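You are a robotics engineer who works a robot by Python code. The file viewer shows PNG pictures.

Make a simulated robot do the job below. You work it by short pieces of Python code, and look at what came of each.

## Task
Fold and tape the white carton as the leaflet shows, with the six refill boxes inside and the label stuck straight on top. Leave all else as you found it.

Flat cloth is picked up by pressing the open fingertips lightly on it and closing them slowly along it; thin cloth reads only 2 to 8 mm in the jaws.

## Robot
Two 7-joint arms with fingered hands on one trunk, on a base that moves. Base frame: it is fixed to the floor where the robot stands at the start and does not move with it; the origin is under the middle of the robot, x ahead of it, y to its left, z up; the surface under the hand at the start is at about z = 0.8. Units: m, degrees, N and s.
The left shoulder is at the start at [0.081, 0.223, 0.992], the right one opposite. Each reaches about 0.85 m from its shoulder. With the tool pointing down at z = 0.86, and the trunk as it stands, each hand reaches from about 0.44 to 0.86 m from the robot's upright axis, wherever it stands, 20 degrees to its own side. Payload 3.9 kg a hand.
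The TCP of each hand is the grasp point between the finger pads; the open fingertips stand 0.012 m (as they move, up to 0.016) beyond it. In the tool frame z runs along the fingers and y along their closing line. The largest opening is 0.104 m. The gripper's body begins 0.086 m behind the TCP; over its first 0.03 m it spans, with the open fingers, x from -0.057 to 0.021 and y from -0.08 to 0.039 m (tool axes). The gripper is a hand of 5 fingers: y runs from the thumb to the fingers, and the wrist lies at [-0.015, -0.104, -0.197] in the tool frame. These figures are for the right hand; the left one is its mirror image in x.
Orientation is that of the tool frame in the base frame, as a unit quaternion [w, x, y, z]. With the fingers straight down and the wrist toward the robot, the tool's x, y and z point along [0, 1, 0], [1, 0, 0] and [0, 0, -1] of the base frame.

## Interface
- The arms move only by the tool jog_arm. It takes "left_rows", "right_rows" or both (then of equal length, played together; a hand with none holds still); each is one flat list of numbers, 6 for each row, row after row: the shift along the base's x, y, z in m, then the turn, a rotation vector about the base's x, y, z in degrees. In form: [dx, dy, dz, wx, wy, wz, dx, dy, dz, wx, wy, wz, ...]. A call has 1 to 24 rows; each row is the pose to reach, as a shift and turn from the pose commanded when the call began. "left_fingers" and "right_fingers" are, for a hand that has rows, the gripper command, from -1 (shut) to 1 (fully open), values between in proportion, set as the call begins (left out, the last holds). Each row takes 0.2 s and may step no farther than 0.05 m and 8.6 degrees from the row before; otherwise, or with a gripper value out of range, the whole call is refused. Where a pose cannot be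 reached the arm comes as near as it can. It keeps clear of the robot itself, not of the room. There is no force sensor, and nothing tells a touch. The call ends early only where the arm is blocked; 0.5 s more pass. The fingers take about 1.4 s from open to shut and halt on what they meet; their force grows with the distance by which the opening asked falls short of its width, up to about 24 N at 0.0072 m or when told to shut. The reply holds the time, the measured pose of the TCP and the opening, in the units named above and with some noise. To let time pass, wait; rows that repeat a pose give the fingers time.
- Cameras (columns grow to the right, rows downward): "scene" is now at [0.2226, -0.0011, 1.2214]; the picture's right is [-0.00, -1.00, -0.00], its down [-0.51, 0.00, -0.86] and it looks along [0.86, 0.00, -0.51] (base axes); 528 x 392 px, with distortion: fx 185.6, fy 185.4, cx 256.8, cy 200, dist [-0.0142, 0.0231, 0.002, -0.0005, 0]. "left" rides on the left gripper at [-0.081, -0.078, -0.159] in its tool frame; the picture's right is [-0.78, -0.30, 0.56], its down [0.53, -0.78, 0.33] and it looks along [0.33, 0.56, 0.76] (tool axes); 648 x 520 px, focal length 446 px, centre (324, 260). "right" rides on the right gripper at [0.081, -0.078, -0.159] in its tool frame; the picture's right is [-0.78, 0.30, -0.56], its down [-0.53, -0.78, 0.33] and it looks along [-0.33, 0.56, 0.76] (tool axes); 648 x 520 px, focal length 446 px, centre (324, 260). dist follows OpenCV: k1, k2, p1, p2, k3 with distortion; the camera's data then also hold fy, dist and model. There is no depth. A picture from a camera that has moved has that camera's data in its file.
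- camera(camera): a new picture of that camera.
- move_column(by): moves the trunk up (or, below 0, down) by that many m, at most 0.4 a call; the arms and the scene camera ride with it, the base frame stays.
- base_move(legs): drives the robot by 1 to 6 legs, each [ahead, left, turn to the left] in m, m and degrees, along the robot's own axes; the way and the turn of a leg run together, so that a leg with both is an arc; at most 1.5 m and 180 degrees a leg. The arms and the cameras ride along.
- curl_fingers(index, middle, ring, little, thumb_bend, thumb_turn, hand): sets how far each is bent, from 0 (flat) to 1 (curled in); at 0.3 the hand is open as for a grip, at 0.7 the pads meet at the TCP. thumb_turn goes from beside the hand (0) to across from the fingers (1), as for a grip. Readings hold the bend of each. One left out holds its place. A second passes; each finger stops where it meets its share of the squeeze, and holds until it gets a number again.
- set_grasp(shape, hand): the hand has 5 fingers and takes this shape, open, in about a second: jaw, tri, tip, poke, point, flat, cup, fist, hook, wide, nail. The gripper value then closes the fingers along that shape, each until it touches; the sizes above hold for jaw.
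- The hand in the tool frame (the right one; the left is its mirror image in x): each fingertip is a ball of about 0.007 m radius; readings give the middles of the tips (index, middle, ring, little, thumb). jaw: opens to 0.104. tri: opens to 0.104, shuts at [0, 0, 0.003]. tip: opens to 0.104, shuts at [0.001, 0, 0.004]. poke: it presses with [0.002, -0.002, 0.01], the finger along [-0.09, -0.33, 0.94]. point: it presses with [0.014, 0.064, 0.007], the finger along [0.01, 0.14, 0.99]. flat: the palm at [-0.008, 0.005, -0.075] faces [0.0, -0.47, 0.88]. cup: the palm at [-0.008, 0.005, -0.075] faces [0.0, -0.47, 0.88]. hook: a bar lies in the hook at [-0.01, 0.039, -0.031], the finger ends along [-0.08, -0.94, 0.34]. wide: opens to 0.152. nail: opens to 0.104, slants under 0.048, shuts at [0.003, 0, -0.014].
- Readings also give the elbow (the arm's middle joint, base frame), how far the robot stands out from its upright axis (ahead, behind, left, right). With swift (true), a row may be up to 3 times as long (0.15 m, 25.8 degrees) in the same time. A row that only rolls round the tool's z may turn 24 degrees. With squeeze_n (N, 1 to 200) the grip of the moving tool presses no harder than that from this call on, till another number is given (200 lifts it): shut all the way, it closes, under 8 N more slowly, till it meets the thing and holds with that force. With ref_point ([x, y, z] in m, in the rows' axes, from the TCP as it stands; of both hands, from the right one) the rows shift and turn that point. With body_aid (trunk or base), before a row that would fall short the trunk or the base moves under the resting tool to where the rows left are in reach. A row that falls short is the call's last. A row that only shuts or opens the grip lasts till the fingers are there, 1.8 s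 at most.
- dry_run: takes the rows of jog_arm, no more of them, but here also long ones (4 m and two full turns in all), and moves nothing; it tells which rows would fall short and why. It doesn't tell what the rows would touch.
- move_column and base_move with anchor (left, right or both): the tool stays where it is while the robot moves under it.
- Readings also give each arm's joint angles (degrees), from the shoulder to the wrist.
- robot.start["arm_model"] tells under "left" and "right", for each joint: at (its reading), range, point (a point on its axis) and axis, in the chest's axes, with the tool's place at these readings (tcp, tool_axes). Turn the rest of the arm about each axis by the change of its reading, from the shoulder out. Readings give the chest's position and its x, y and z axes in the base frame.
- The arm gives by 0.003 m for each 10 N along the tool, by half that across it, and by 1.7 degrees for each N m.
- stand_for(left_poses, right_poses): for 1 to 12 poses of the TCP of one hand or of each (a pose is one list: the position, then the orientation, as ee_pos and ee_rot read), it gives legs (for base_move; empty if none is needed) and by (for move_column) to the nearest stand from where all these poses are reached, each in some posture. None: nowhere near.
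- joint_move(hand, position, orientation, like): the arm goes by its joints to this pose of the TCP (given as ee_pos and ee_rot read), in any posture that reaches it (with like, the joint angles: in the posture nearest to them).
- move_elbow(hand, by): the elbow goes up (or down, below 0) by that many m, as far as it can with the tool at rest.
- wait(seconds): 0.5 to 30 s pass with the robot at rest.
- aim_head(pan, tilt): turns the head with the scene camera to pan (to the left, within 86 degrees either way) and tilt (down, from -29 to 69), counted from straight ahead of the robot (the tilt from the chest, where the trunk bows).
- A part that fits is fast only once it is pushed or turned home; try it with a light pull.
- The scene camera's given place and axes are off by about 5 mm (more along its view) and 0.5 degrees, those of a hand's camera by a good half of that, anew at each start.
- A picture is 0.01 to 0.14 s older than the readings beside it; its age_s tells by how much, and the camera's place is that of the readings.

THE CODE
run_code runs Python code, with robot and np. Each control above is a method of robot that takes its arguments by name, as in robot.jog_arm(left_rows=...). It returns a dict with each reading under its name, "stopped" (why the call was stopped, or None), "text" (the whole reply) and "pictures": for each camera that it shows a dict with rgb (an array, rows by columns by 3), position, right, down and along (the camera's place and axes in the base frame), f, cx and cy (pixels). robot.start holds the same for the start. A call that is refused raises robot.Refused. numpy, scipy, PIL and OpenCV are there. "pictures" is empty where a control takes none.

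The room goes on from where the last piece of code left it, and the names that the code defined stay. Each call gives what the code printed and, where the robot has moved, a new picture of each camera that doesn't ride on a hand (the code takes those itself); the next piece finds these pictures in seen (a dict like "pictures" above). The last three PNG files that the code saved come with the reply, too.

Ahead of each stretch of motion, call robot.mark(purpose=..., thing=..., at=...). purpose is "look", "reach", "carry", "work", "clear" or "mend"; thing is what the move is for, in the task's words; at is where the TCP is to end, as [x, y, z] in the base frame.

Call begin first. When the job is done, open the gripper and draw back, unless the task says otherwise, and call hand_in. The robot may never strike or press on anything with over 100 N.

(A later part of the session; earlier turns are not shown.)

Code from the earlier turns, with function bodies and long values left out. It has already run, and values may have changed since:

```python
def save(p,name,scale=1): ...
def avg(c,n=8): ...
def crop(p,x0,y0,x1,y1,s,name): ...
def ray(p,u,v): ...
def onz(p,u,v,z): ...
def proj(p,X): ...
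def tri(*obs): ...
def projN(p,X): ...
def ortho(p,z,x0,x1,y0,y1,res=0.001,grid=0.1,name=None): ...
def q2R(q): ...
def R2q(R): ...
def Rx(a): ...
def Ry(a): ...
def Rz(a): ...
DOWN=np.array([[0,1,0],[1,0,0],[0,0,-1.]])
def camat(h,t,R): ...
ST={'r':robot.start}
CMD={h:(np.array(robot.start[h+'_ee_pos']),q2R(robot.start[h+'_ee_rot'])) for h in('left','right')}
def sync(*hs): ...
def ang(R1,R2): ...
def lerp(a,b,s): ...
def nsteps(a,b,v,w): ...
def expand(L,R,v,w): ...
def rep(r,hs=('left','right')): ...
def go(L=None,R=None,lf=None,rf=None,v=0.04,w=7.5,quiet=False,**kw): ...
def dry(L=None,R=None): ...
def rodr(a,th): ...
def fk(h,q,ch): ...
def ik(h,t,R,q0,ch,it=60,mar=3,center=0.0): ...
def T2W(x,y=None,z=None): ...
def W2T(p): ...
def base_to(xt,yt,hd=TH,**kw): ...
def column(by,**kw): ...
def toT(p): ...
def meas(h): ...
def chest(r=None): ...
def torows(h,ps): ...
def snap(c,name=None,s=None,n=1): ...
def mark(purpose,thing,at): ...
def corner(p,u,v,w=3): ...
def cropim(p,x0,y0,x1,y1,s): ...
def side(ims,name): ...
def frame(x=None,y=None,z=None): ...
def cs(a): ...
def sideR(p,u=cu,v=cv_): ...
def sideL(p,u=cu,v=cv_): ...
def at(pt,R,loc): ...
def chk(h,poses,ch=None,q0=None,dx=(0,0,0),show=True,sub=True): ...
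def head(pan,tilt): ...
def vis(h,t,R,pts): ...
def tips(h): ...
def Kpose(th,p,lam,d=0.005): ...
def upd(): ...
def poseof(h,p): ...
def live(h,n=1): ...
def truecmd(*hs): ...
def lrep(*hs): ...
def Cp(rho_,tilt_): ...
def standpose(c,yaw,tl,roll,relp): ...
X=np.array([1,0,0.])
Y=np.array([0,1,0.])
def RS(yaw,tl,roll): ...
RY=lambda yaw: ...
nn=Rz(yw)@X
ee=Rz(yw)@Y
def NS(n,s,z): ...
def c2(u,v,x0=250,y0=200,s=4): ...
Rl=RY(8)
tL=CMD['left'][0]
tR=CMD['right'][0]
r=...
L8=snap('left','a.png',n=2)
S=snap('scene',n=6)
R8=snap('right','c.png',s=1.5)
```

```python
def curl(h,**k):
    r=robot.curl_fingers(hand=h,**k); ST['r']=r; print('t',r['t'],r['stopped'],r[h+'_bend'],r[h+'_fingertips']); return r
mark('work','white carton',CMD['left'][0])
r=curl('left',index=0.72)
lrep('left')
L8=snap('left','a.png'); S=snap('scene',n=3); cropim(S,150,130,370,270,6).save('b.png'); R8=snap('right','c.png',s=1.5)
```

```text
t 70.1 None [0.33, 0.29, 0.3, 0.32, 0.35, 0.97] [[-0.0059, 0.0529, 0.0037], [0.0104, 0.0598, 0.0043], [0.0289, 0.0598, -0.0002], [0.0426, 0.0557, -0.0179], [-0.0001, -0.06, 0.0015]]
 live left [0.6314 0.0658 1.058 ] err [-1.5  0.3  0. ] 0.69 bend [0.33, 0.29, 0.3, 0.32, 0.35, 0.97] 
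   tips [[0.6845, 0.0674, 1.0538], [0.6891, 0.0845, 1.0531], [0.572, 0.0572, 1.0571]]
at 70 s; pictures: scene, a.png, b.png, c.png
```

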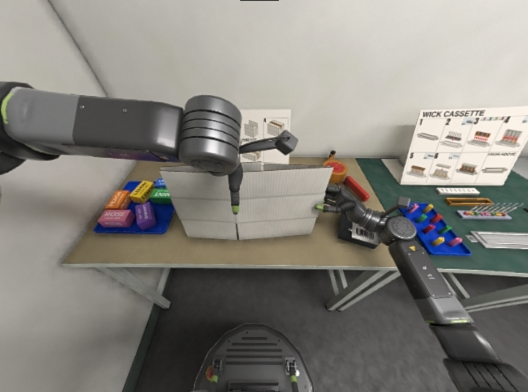

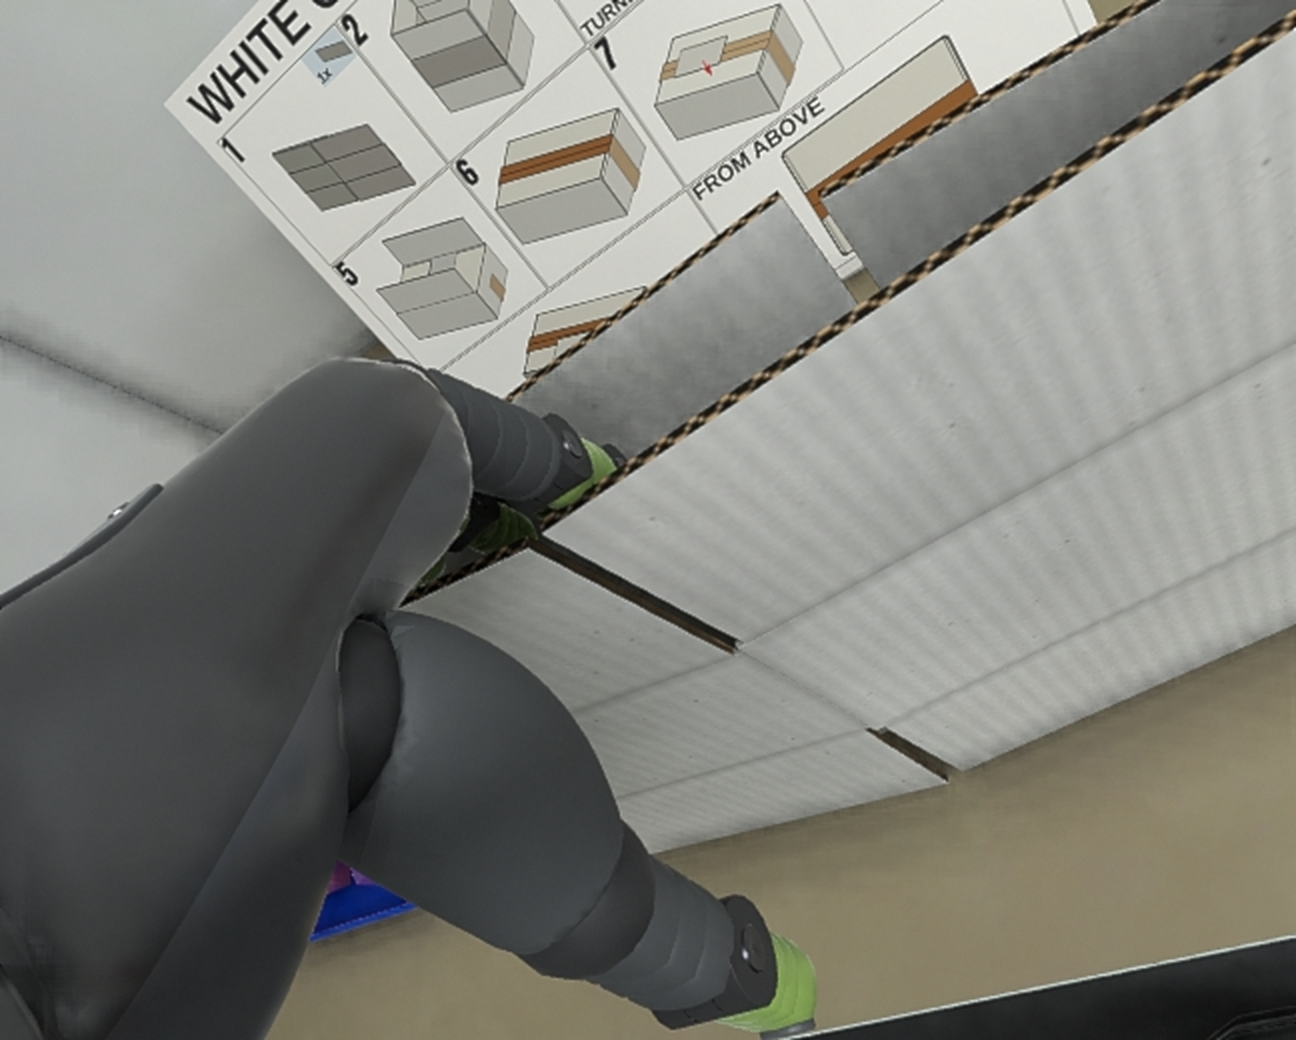

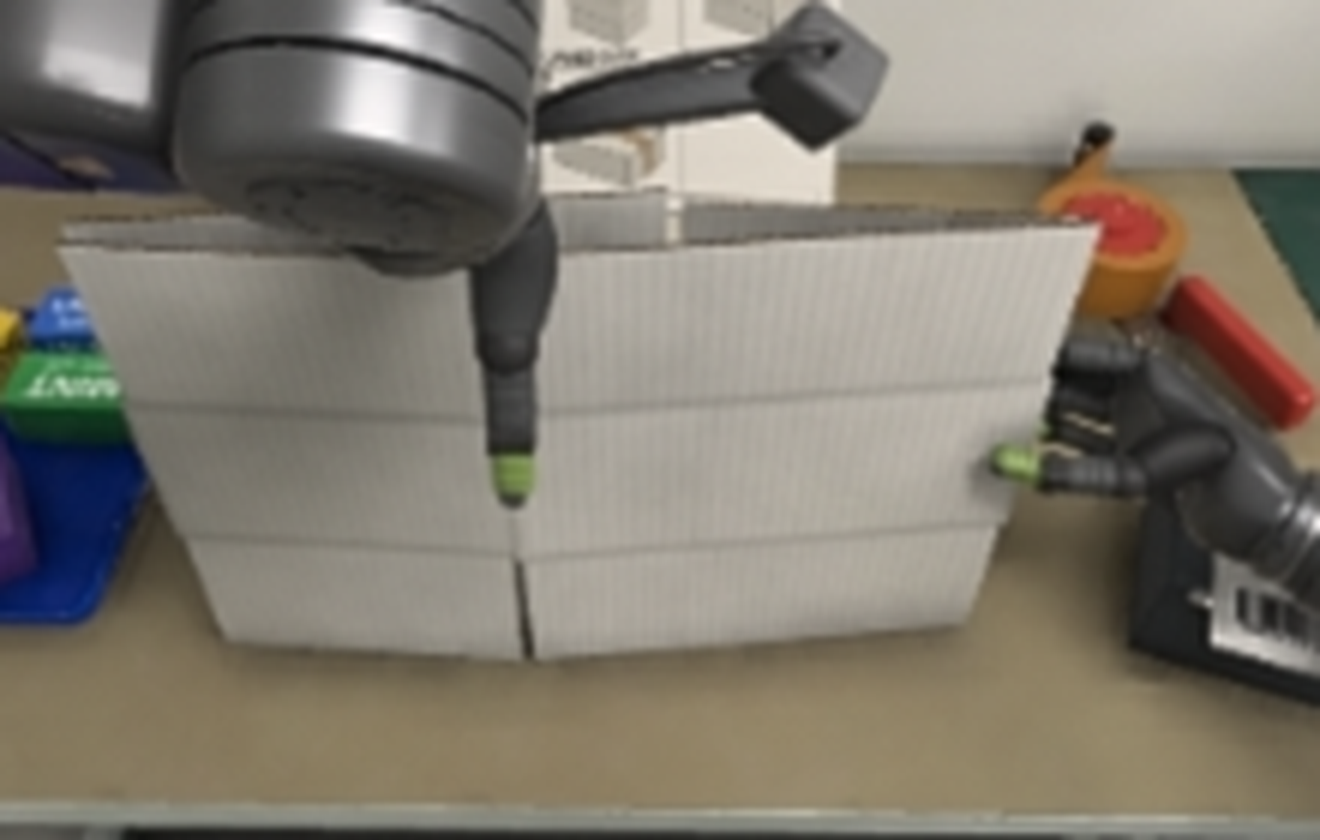

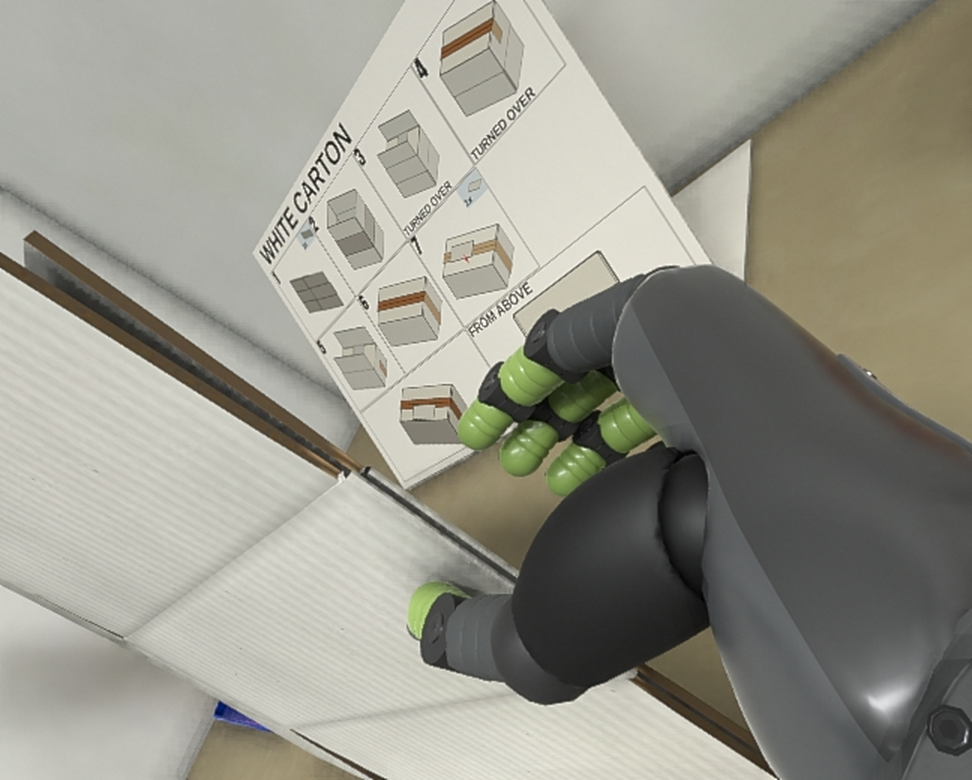

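```python
tL=CMD['left'][0]
mark('work','white carton',tL+[0.004,0,-0.006])
r=go(L=[(tL+[0.004,0,-0.006],Rl)],quiet=True); print(r['left_bend'])
r=curl('left',index=0.72,middle=0.1,ring=0.1,little=0.1)
lrep('left')
L8=snap('left','a.png'); S=snap('scene',n=3); cropim(S,150,130,370,270,6).save('b.png')
```

```text
[0.32, 0.29, 0.3, 0.31, 0.35, 0.97]
t 72.2 None [0.58, 0.12, 0.06, 0.16, 0.16, 0.98] [[-0.0111, 0.0225, 0.0051], [0.0112, 0.0886, -0.0057], [0.0317, 0.0915, -0.0181], [0.0484, 0.0663, -0.0254], [-0.0001, -0.06, 0.0015]]
 live left [0.6356 0.0663 1.0525] err [-1.3  0.8  0.5] 0.5 bend [0.58, 0.12, 0.06, 0.16, 0.16, 0.98] 
   tips [[0.6594, 0.0585, 1.0473], [0.7217, 0.0901, 1.0575], [0.5762, 0.0576, 1.0514]]
at 72 s; pictures: scene, a.png, b.png
```

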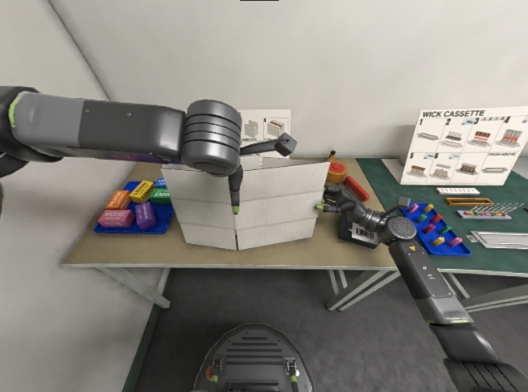

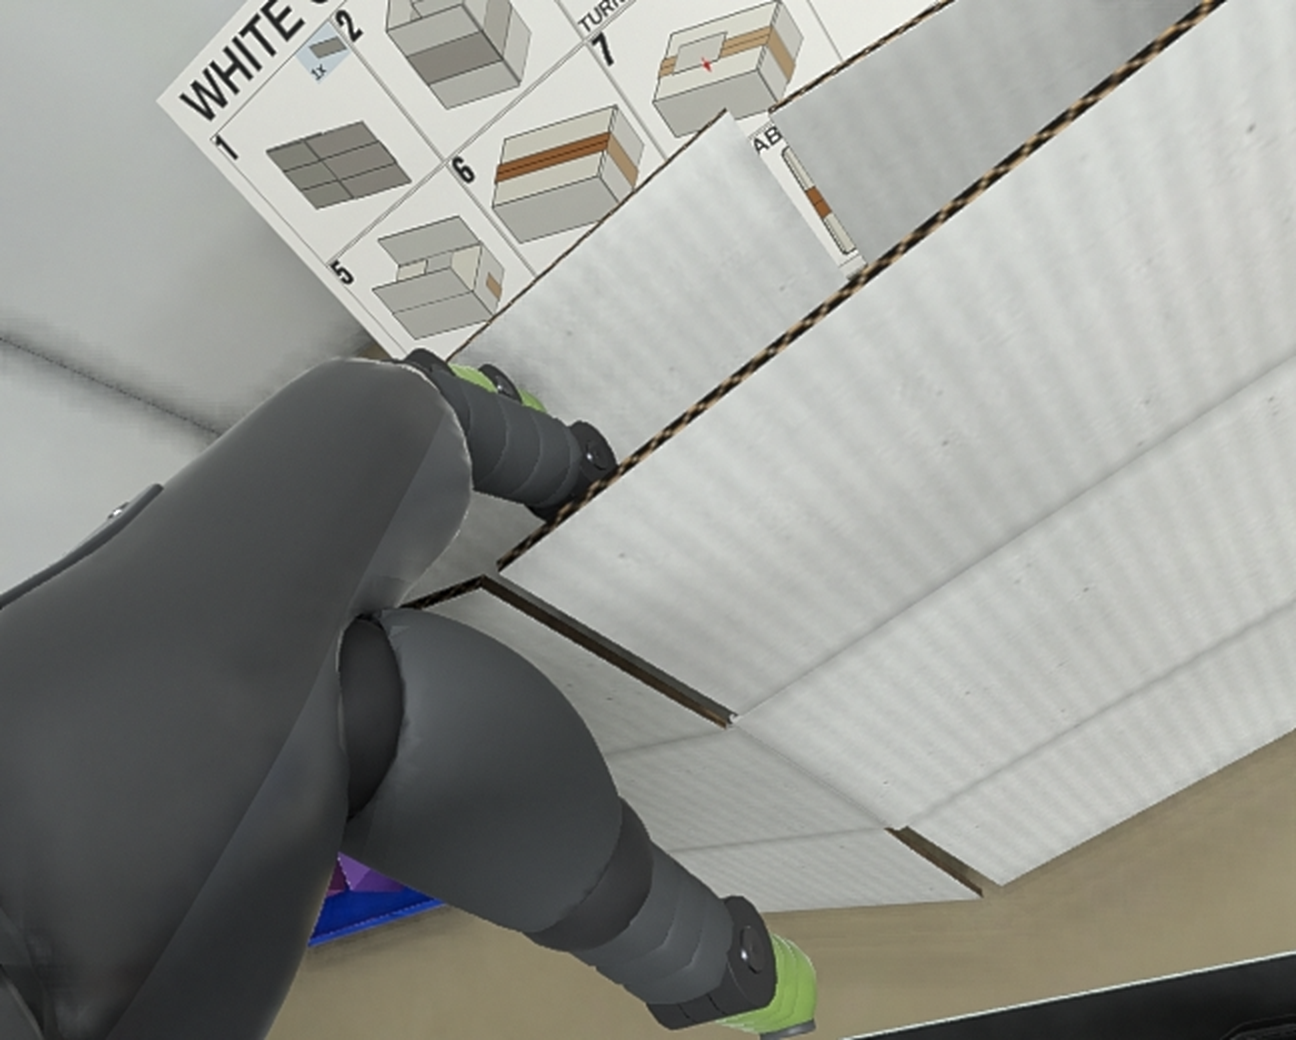

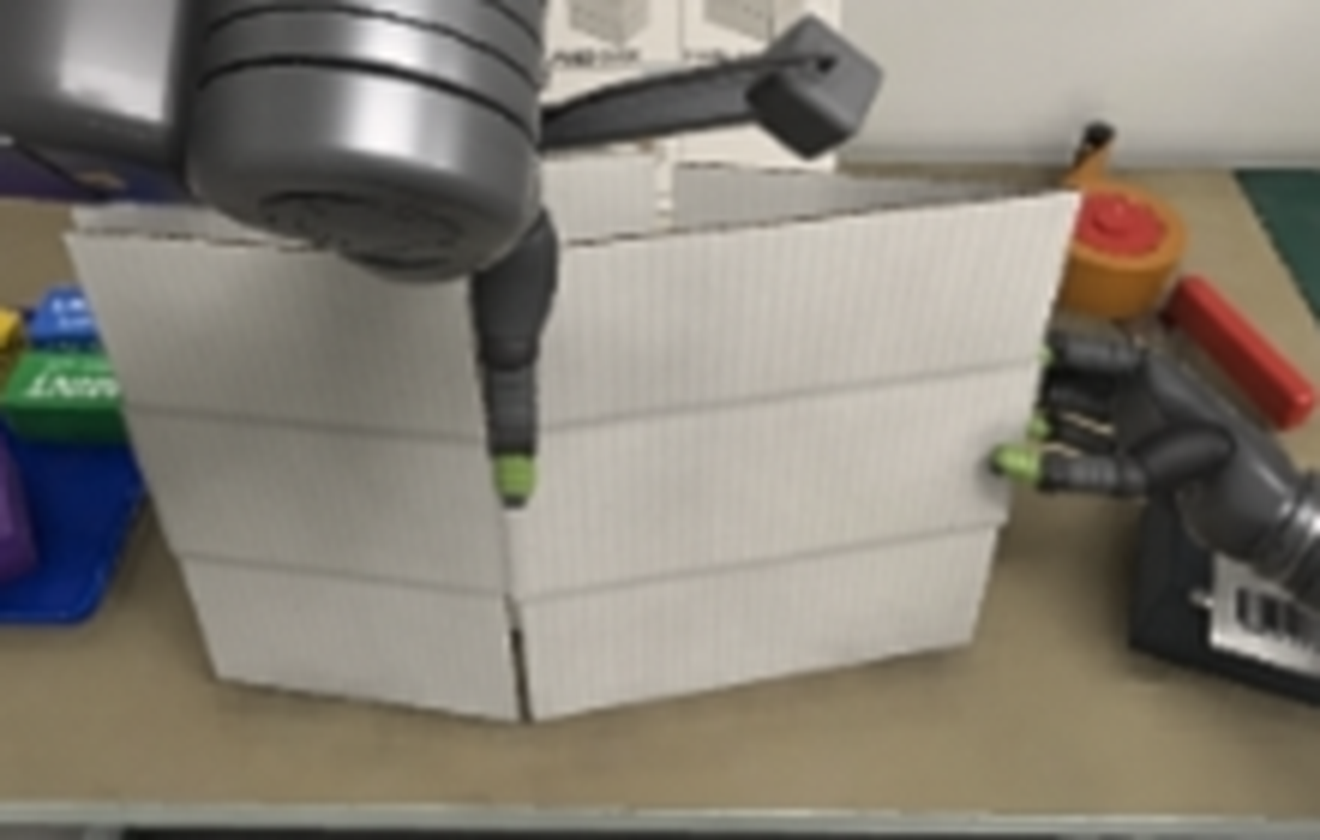

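```python
tL=CMD['left'][0]
mark('clear','white carton',tL+[0.0,0,0.006])
r=go(L=[(tL+[0.0,0,0.002],Rl),(tL+[-0.002,0,0.004],Rl),(tL+[-0.003,0,0.006],Rl)],lf=0.6); print(r['left_bend'])
lrep('left')
L8=snap('left','a.png'); S=snap('scene',n=3); cropim(S,150,130,370,270,6).save('b.png')
```

```text
t 73.4
 left: pos [0.633  0.0656 1.0582] err [-0.9  0.1  0.2]mm 0.4deg w=0.0806 q=[108.2, 27.3, -90.0, 121.8, -110.0, 96.2, -79.1]
[0.53, 0.19, 0.17, 0.23, 0.33, 0.98]
 live left [0.6324 0.0656 1.0573] err [-1.5  0.1 -0.7] 0.62 bend [0.53, 0.19, 0.17, 0.23, 0.33, 0.98] 
   tips [[0.662, 0.0596, 1.0527], [0.7075, 0.0879, 1.057], [0.5787, 0.0581, 1.0557]]
at 74 s; pictures: scene, a.png, b.png
```

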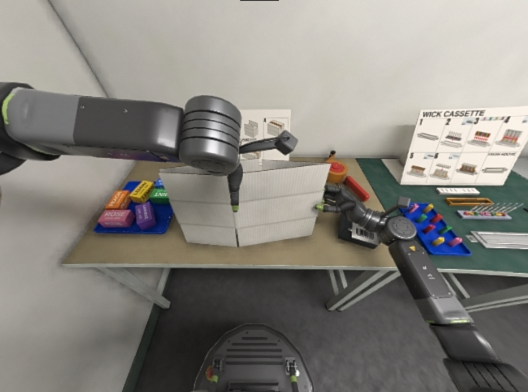

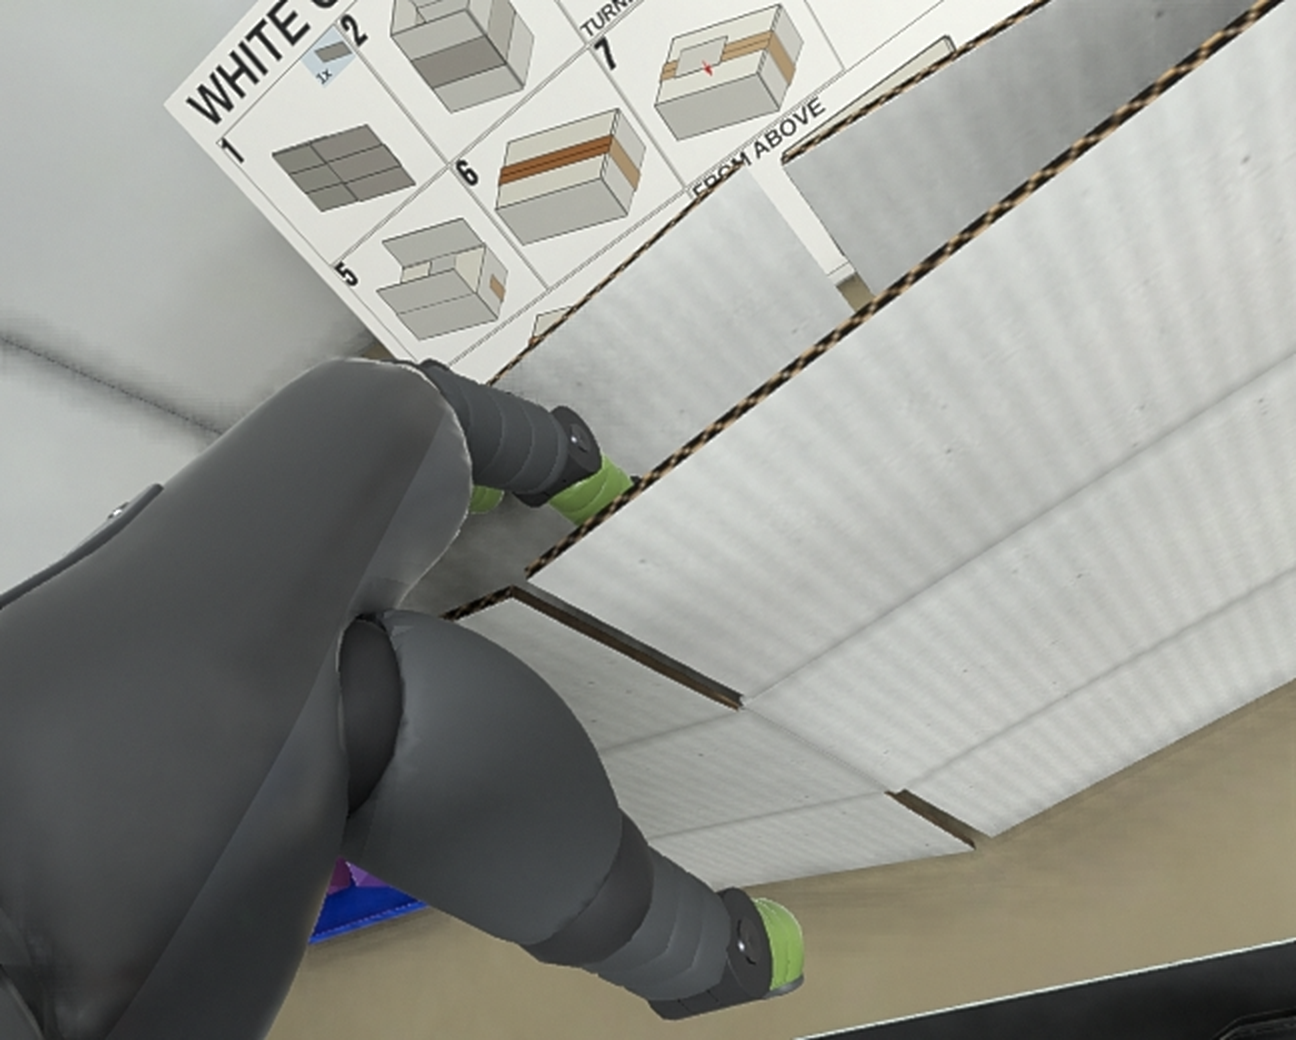

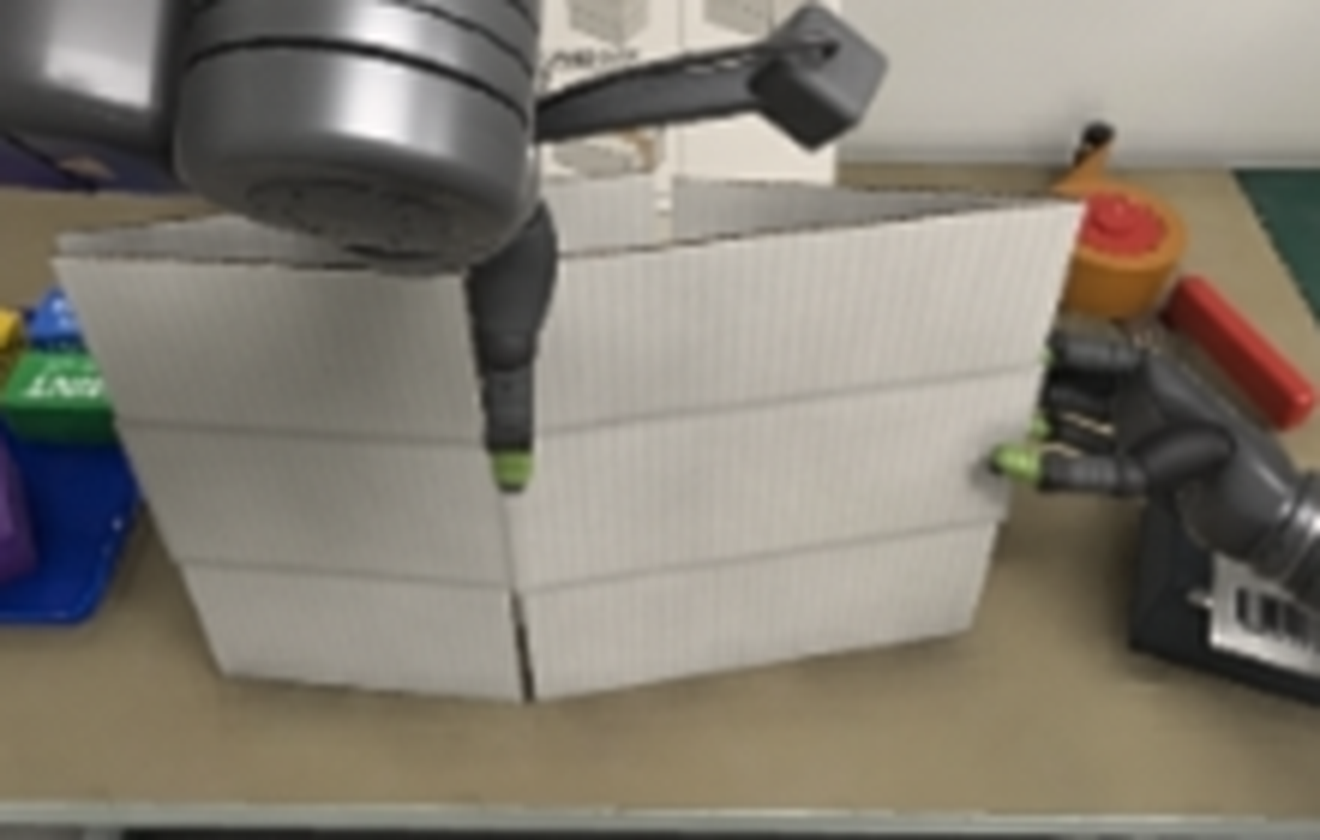

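```python
def wait(s=0.5):
    r=robot.wait(seconds=s); ST['r']=r; return r
r=wait(); print(r['t'],r['left_bend'],r['left_fingertips'])
L8=snap('left','a.png'); S=snap('scene',n=6); cropim(S,150,130,370,270,6).save('b.png')
def sc(u,v,x0=150,y0=130,s=6): return x0+u/s-0.42,y0+v/s-0.42
for nm,(u,v) in {'A':(225,673),'D':(528,701),'C':(972,630)}.items(): print(nm,onz(S,*sc(u,v),0.802))
for nm,(u,v) in {'A':(55,255),'B':(665,177),'C':(1085,203)}.items(): print(nm,onz(S,*sc(u,v),1.081))
```

```text
74.1 [0.53, 0.23, 0.16, 0.31, 0.38, 0.97] [[-0.0087, 0.0284, 0.0035], [0.0107, 0.0703, 0.0028], [0.0301, 0.0795, -0.0083], [0.0462, 0.0566, -0.0189], [0.0001, -0.0532, 0.0026]]
A [0.6387 0.2584 0.802 ]
D [0.6211 0.0806 0.802 ]
C [ 0.6683 -0.1822  0.802 ]
A [0.6796 0.2623 1.081 ]
B [0.7345 0.005  1.081 ]
C [ 0.716  -0.1807  1.081 ]
at 74 s; pictures: scene, a.png, b.png
```

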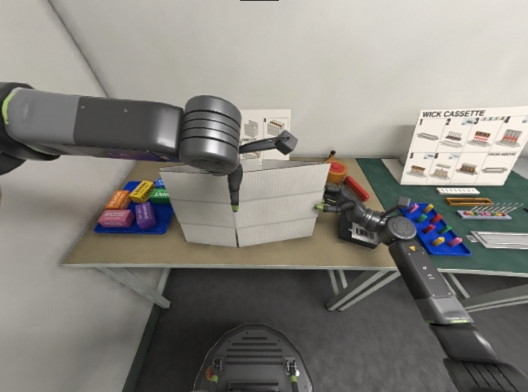

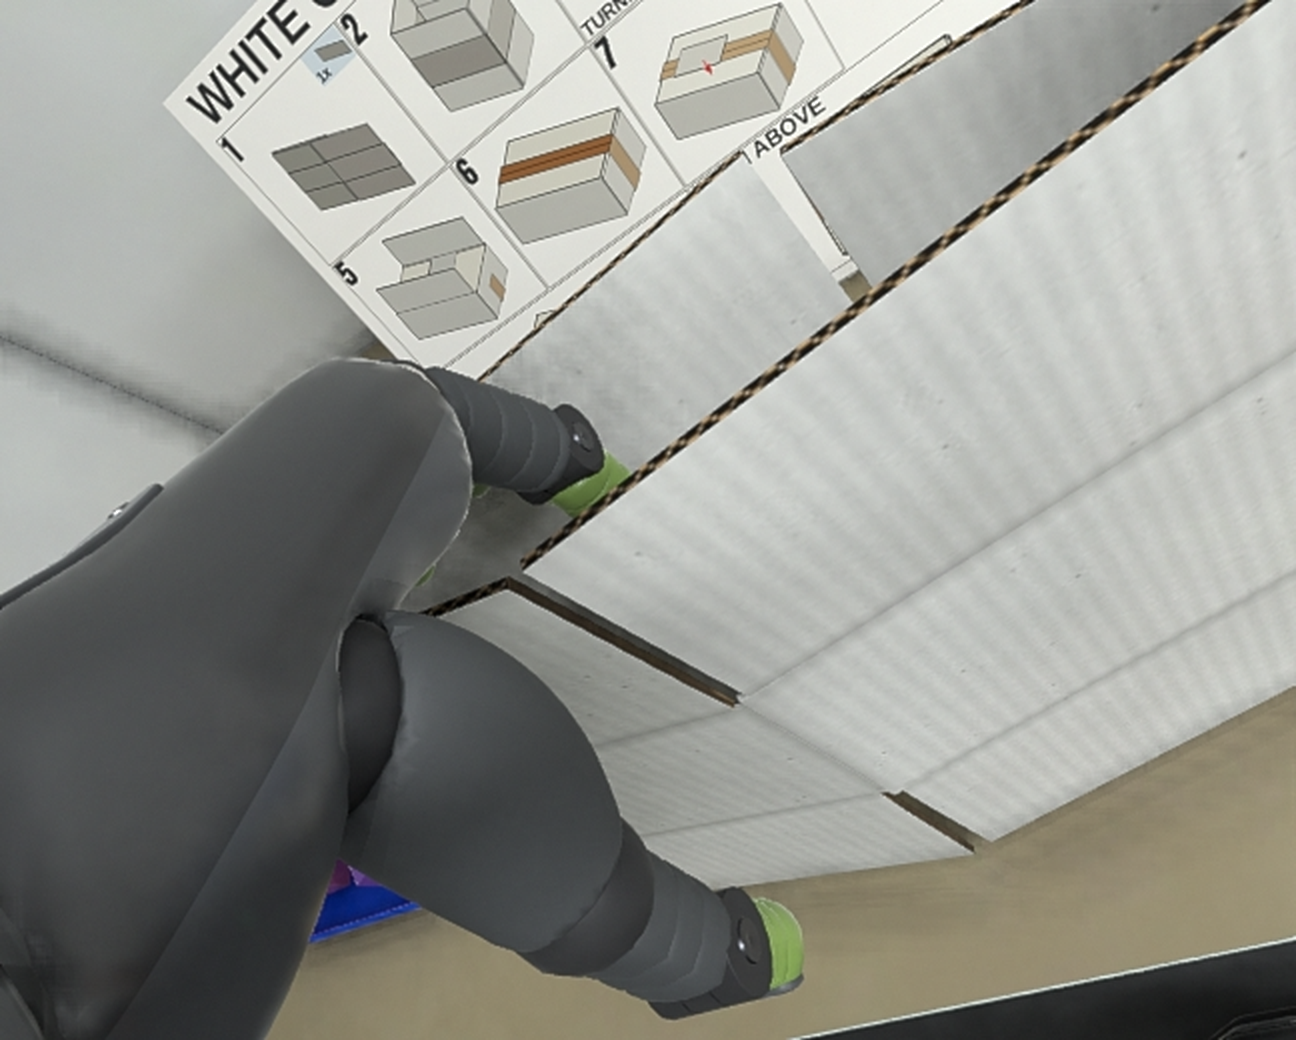

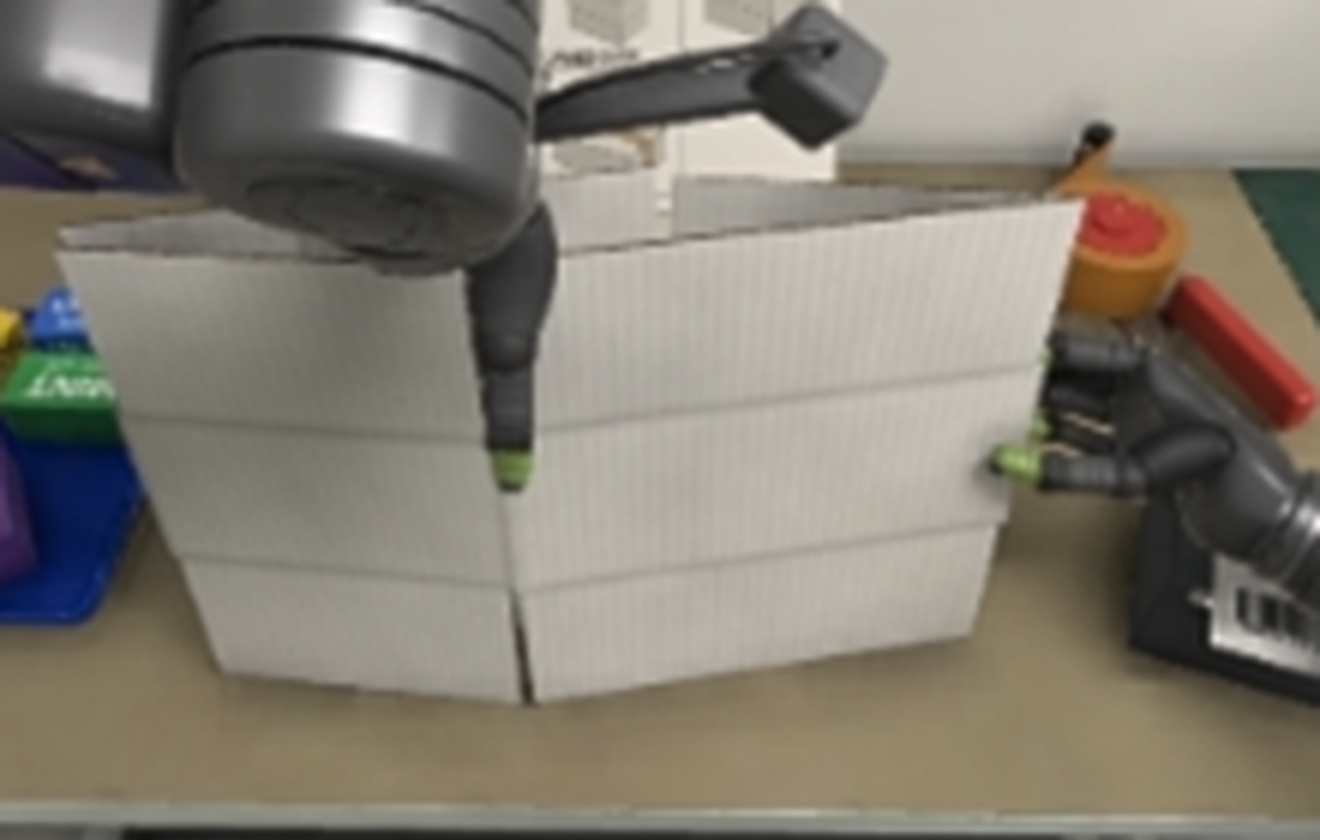

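```python
def shape(h,s):
    r=robot.set_grasp(shape=s,hand=h); ST['r']=r; print('t',r['t'],r['stopped'],r[h+'_bend'],r[h+'_fingertips']); return r
tL=CMD['left'][0]
mark('clear','white carton',tL+[-0.028,0,0.008])
r=shape('left','jaw')
r=go(L=[(tL+[-0.028,0,0.008],Rl)],v=0.012); print(r['left_bend'])
L8=snap('left','a.png'); S=snap('scene',n=6); cropim(S,150,130,370,270,6).save('b.png')
```

```text
t 75.1 None [0.3, 0.3, 0.3, 0.31, 0.3, 0.97] [[-0.0059, 0.0583, 0.0034], [0.0111, 0.0584, 0.0036], [0.0278, 0.0597, 0.0], [0.0426, 0.057, -0.0189], [-0.0005, -0.0597, 0.0016]]
t 76.0
 left: pos [0.605  0.0651 1.0668] err [-0.9 -0.4  0.8]mm 0.4deg w=0.1024 q=[109.7, 26.9, -88.1, 126.2, -107.0, 99.0, -74.9]
[0.31, 0.3, 0.3, 0.31, 0.3, 0.97]
at 76 s; pictures: scene, a.png, b.png
```

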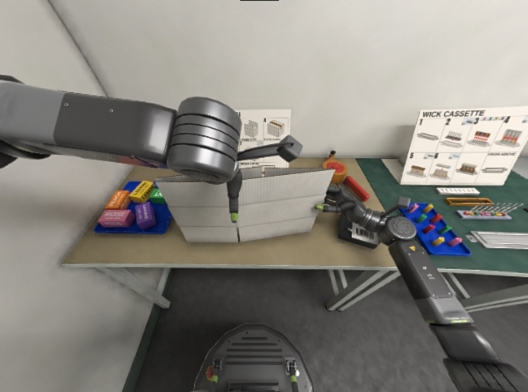

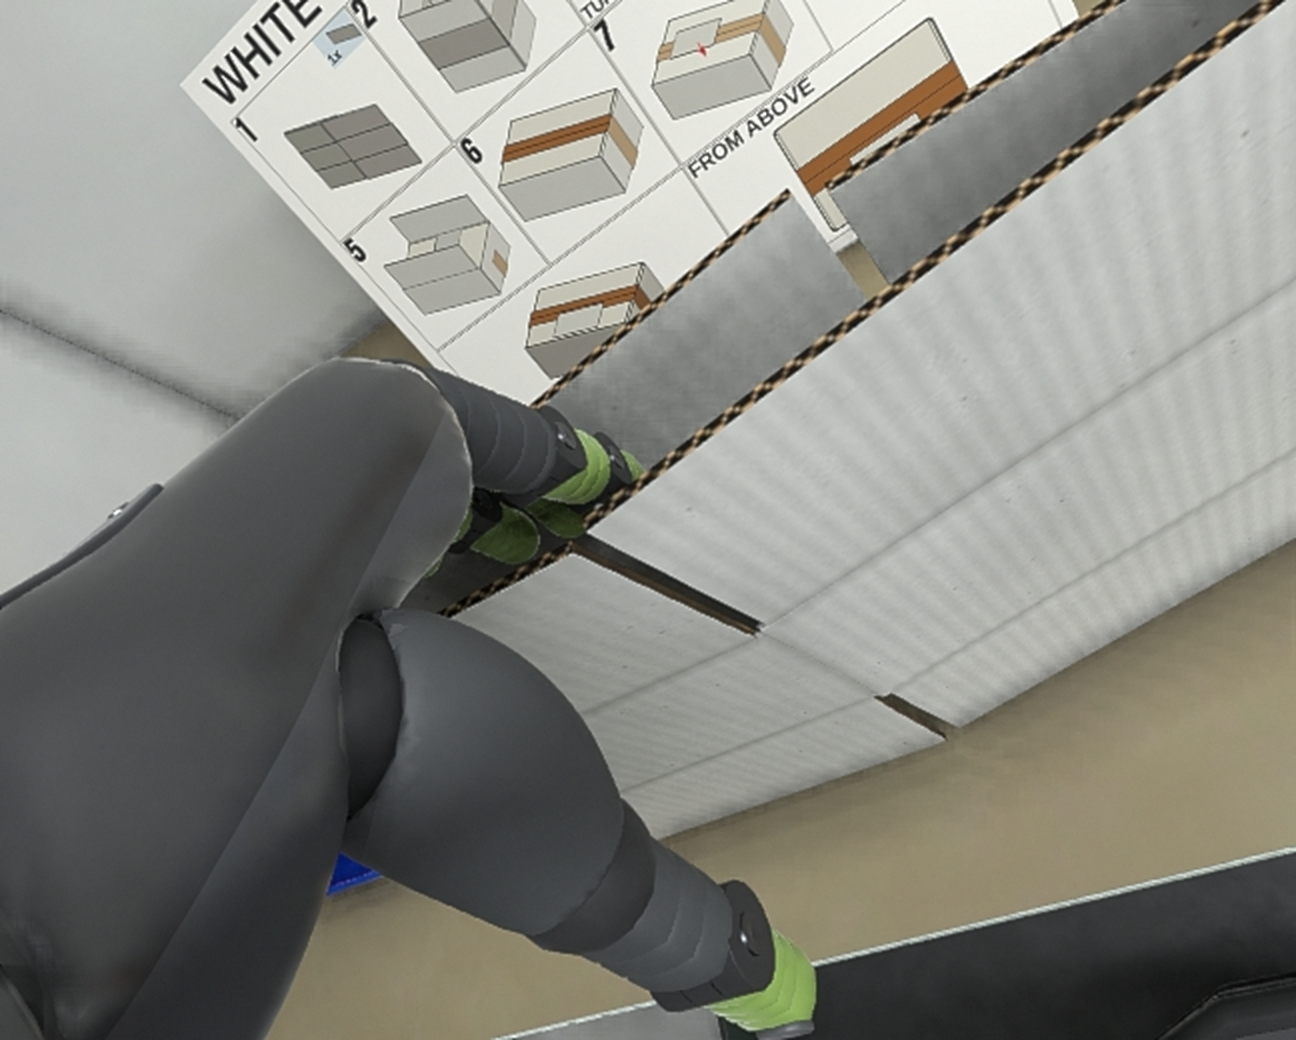

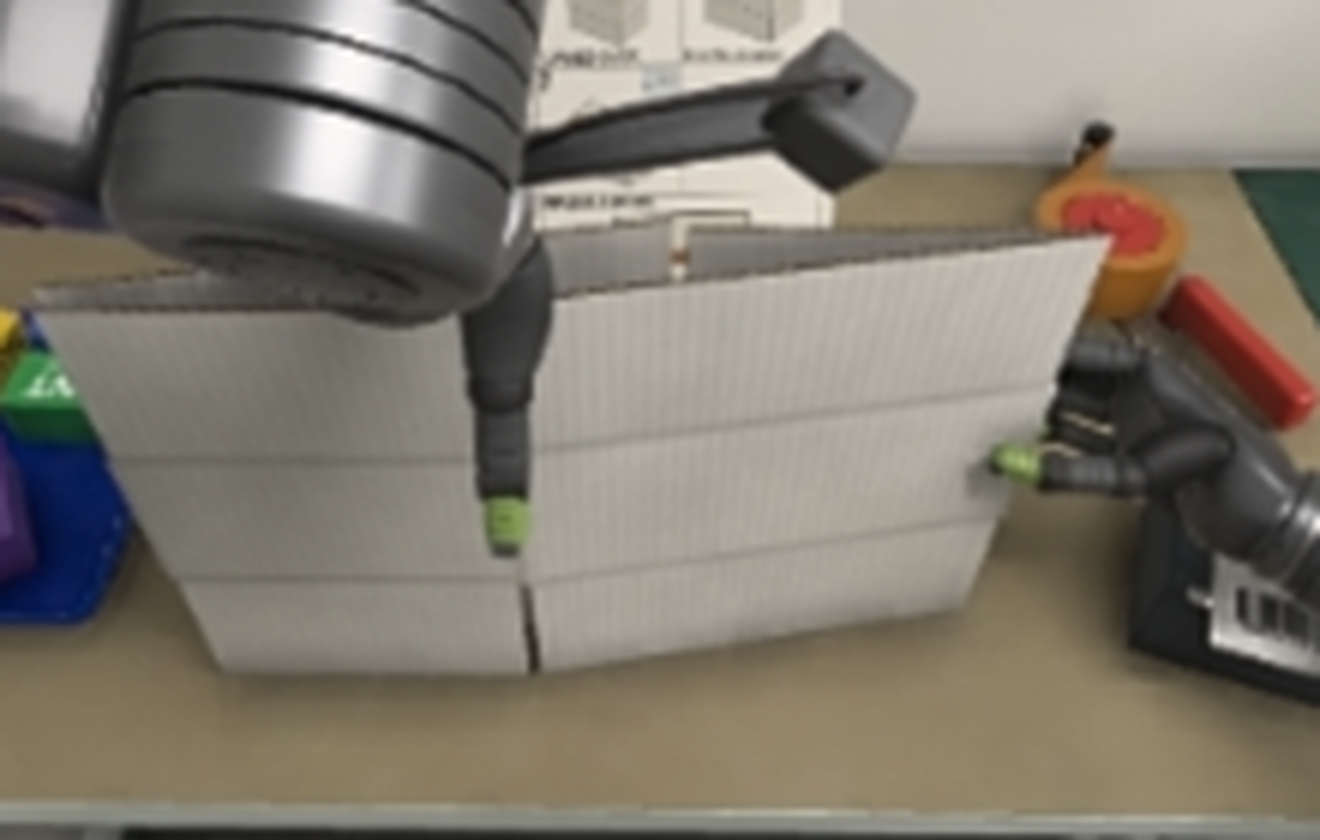

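```python
R8=snap('right','c.png',s=1.5)
for nm,(u,v) in {'A':(222,672),'D':(533,673),'C':(960,608)}.items(): print(nm,onz(S,*sc(u,v),0.802))
for nm,(u,v) in {'A':(38,300),'B':(680,226),'C':(1112,235)}.items(): print(nm,onz(S,*sc(u,v),1.081))
for nm,(u,v) in {'A':(108,460),'C':(1058,385)}.items(): print(nm,onz(S,*sc(u,v),0.992))
for nm,(u,v) in {'A':(172,580),'C':(1005,518)}.items(): print(nm,onz(S,*sc(u,v),0.892))
print('D by left cam',onz(L8,760/2,630/2,.992),onz(L8,878/2,697/2,.892),onz(L8,950/2,731/2,.802), 'Btop',onz(L8,810/2,186/2,1.082))
def corners(c,yaw,th,L=0.26,W=0.18):
    u=Rz(yaw)@Y; v=Rz(yaw)@X; c_,s_=cs(th); w=-c_*u-s_*v      # A->B = -L u ; A->D = W w
    A=np.array(c,float)+0.5*L*u-0.5*W*w; return A,A-L*u,A-L*u+W*w,A+W*w
def sq(c,yaw,th,ty,gap=0.0):
    A,B,C,D=corners(c,yaw,th); d=(A-C)/np.linalg.norm(A-C)
    Rl_=Rz(ty)@Ry(-87)@sideL(0,Y,X); Rr_=Rz(ty)@Ry(-87)@sideR(0,Y,X)
    return (A+d*(0.0095+gap),Rl_),(C-d*(0.0095+gap),Rr_)
K=[((.665,.04,.945),-1,10,3),((.69,.03,.945),5,35,-3),((.71,.015,.945),5,65,-10),((.725,.0,.945),2,90,-15),((.725,.0,.945),2,105,-18)]
PP=[sq(*k) for k in K]
chk('left',[([.64,.25,1.12],lerp((0,DOWN),PP[0][0],0.5)[1])]+[p[0] for p in PP]); chk('right',[p[1] for p in PP]);
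```

```text
A [0.6393 0.2602 0.802 ]
D [0.6389 0.0788 0.802 ]
C [ 0.6836 -0.178   0.802 ]
A [0.6513 0.2589 1.081 ]
B [ 0.6989 -0.0013  1.081 ]
C [ 0.6934 -0.1865  1.081 ]
A [0.6414 0.2593 0.992 ]
C [ 0.6895 -0.1869  0.992 ]
A [0.6429 0.262  0.892 ]
C [ 0.6842 -0.1839  0.892 ]
D by left cam [0.6403 0.0698 0.992 ] [0.6381 0.0707 0.892 ] [0.6379 0.0693 0.802 ] Btop [ 0.6933 -0.0058  1.082 ]
l 0 [  93   85  -76  122  -78   48 -125] err 0mm 0.0deg elbow [0.29 0.56 1.18] wrist [0.53 0.4  1.25]
l 1 [   5   29   12   93  -71   61 -163] err 0mm 0.0deg elbow [0.28 0.4  0.89] wrist [0.57 0.46 0.94]
l 2 [  17   25    9   82  -75   69 -165] err 0mm 0.0deg elbow [0.34 0.38 0.89] wrist [0.63 0.45 0.94]
l 3 [  33   14   12   65  -88   80 -169] err 0mm 0.1deg elbow [0.42 0.32 0.91] wrist [0.71 0.41 0.94]
l 4 [  39   12    1   55  -86   76 -169] err 13mm 4.8deg elbow [0.45 0.31 0.93] wrist [0.75 0.36 0.93]
l 5 [  41   11   -1   54  -86   76 -169] err 14mm 5.3deg elbow [0.46 0.3  0.94] wrist [0.76 0.34 0.93]
r 0 [   1   24   13  102  -75   65 -160] err 0mm 0.0deg elbow [ 0.26 -0.35  0.88] wrist [ 0.55 -0.39  0.94]
r 1 [  -1   20   15  105  -80   61 -158] err 0mm 0.0deg elbow [ 0.25 -0.33  0.87] wrist [ 0.54 -0.38  0.94]
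r 2 [  -8   18   14  114  -87   51 -154] err 0mm 0.0deg elbow [ 0.21 -0.31  0.87] wrist [ 0.5  -0.34  0.94]
r 3 [ -12   19    7  120  -94   38 -148] err 0mm 0.0deg elbow [ 0.19 -0.32  0.87] wrist [ 0.48 -0.3   0.94]
r 4 [ -13   24   -2  122 -104   26 -139] err 0mm 0.0deg elbow [ 0.19 -0.34  0.88] wrist [ 0.48 -0.27  0.94]
at 76 s; pictures: c.png
```

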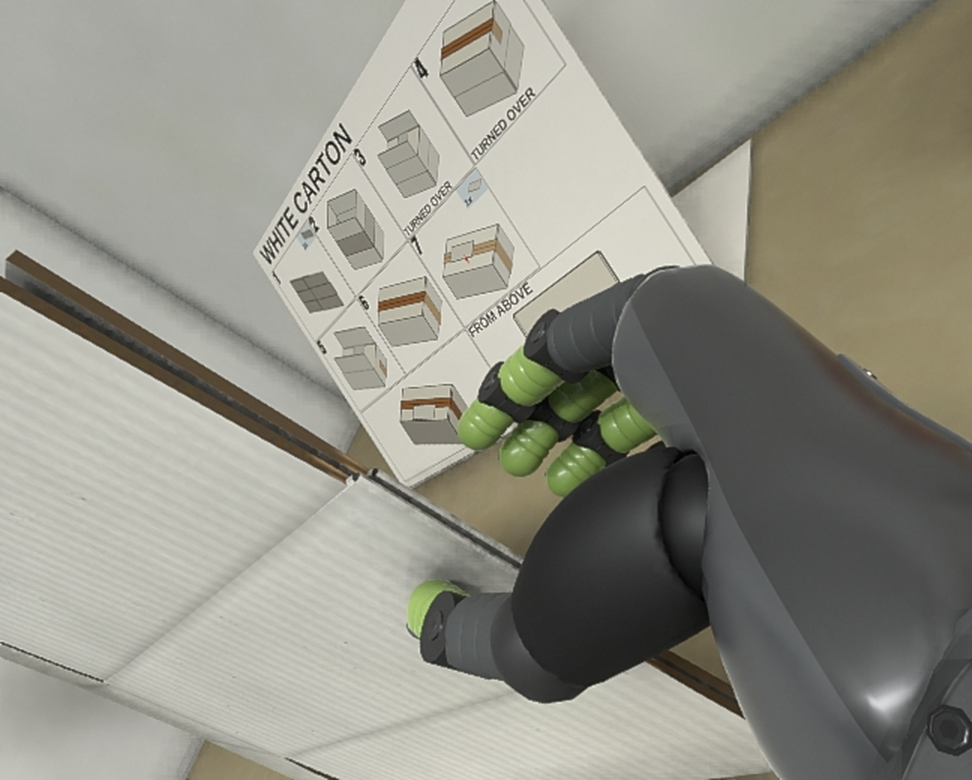

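```python
def SL(ty,al,p=0): return Rz(ty)@Rx(-al)@Ry(-p)@DOWN
def SR(ty,al,p=0): return Rz(ty)@Rx(al)@Ry(-p)@DOWN
print(ang(SR(0,90),CMD['right'][1]))
for al in (55,65):
  for ty in((10,5,0,-8,-10),):
    P_=[(sq(*k)[0][0],SL(t,al)) for k,t in zip(K,ty)]
    chk('left',[([.61,.12,1.13],SL(8,20)),([.64,.27,1.10],SL(8,45))]+P_); print()
chk('right',[(sq(*k)[1][0],SR(t,70)) for k,t in zip(K,(3,-3,-10,-15,-18))]);
```

```text
1.7864982147015758e-14
l 0 [ 116   51  -85  132 -101   80  -81] err 0mm 0.0deg elbow [0.44 0.48 1.27] wrist [0.5  0.19 1.31]
l 1 [  91   89  -78  125  -85   44 -119] err 0mm 0.0deg elbow [0.26 0.56 1.18] wrist [0.52 0.4  1.23]
l 2 [  60   81  -80  113  -83   11 -135] err 0mm 0.0deg elbow [0.3  0.56 1.14] wrist [0.55 0.42 1.05]
l 3 [  55   71  -68  103  -73   20 -148] err 0mm 0.0deg elbow [0.34 0.54 1.11] wrist [0.61 0.41 1.05]
l 4 [  53   55  -57   91  -79   32 -150] err 0mm 0.0deg elbow [0.4  0.5  1.06] wrist [0.68 0.37 1.05]
l 5 [  54   40  -49   77  -81   44 -159] err 0mm 0.0deg elbow [0.46 0.44 1.02] wrist [0.74 0.32 1.05]
l 6 [  54   37  -48   77  -83   46 -158] err 0mm 0.0deg elbow [0.46 0.42 1.02] wrist [0.74 0.3  1.05]

l 0 [ 116   51  -85  132 -101   80  -81] err 0mm 0.0deg elbow [0.44 0.48 1.27] wrist [0.5  0.19 1.31]
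l 1 [  91   89  -78  125  -85   44 -119] err 0mm 0.0deg elbow [0.26 0.56 1.18] wrist [0.52 0.4  1.23]
l 2 [   9   71  -24  109  -65   18 -158] err 0mm 0.0deg elbow [0.27 0.55 1.06] wrist [0.55 0.43 1.01]
l 3 [  20   57  -22  100  -75   34 -155] err 0mm 0.0deg elbow [0.31 0.51 1.  ] wrist [0.6  0.42 1.01]
l 4 [  33   42  -25   87  -83   46 -156] err 0mm 0.0deg elbow [0.38 0.45 0.97] wrist [0.68 0.38 1.01]
l 5 [  43   30  -28   73  -84   54 -164] err 0mm 0.0deg elbow [0.44 0.4  0.97] wrist [0.74 0.34 1.01]
l 6 [  44   28  -29   72  -85   54 -164] err 0mm 0.0deg elbow [0.45 0.38 0.97] wrist [0.74 0.32 1.01]

r 0 [   1   39    5  110  -83   55 -157] err 0mm 0.0deg elbow [ 0.26 -0.42  0.92] wrist [ 0.55 -0.38  1.  ]
r 1 [  -1   40    4  113  -89   49 -151] err 0mm 0.0deg elbow [ 0.25 -0.42  0.92] wrist [ 0.54 -0.37  1.  ]
r 2 [  -8   44    1  122 -102   35 -136] err 0mm 0.0deg elbow [ 0.22 -0.44  0.94] wrist [ 0.5  -0.34  1.  ]
r 3 [  -9   40   -3  128 -123   34 -118] err 0mm 0.0deg elbow [ 0.22 -0.42  0.92] wrist [ 0.48 -0.3   1.  ]
r 4 [  -8   31   -4  131 -135   40 -114] err 0mm 0.0deg elbow [ 0.22 -0.38  0.89] wrist [ 0.48 -0.27  1.  ]
at 76 s; pictures: none, as the robot has not moved
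```

```python
tL=CMD['left'][0]
mark('clear','white carton',tL+[0.0,0,0.06])
r=go(L=[(tL+[-0.003,0,0.025],Rl),(tL+[0.0,0.01,0.06],Rl)],v=0.025)
S=snap('scene',n=3); im1=cropim(S,150,130,370,270,4)
old=dict(CMD); x,y,h=ST['r']['robot x, y, heading']; b0=W2T([x,y,0])
mark('reach','white carton',CMD['right'][0]+[0,-0.05,0])
r=base_to(b0[0],b0[1]-0.05,hd=h); truecmd(); lrep()
S=snap('scene',n=6); side([im1,cropim(S,150,130,370,270,4)],'b.png'); R9=snap('right','c.png',s=1.5); L9=snap('left','a.png',s=1.5)
```

```text
t 77.4
 left: pos [0.6041 0.0742 1.1263] err [-1.8 -1.4  0.3]mm 0.5deg w=0.1024 q=[118.4, 29.0, -85.8, 122.6, -97.7, 98.7, -80.3]
base T [ 0.2225 -0.0367  0.    ] -17.3 None
left cmd shift [0.2 0.6 0.8] resid 0.0009
right cmd shift [1.1 0.  0.1] resid 0.001
 live left [0.6047 0.0264 1.1253] err [-0.6  0.6 -1. ] 0.27 bend [0.31, 0.3, 0.3, 0.31, 0.3, 0.97] 
   tips [[0.6614, 0.0277, 1.1221], [0.6609, 0.0456, 1.1212], [0.5457, 0.0176, 1.1242]]
 live right [ 0.7038 -0.2209  0.9513] err [ 1.1  1.1 -1.5] 0.1 bend [0.54, 0.54, 0.54, 0.54, 0.53, 1.0] 
   tips [[0.7318, -0.2159, 0.9572], [0.7322, -0.2162, 0.9404], [0.6755, -0.2178, 0.9514]]
at 79 s; pictures: scene, b.png, c.png, a.png
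```

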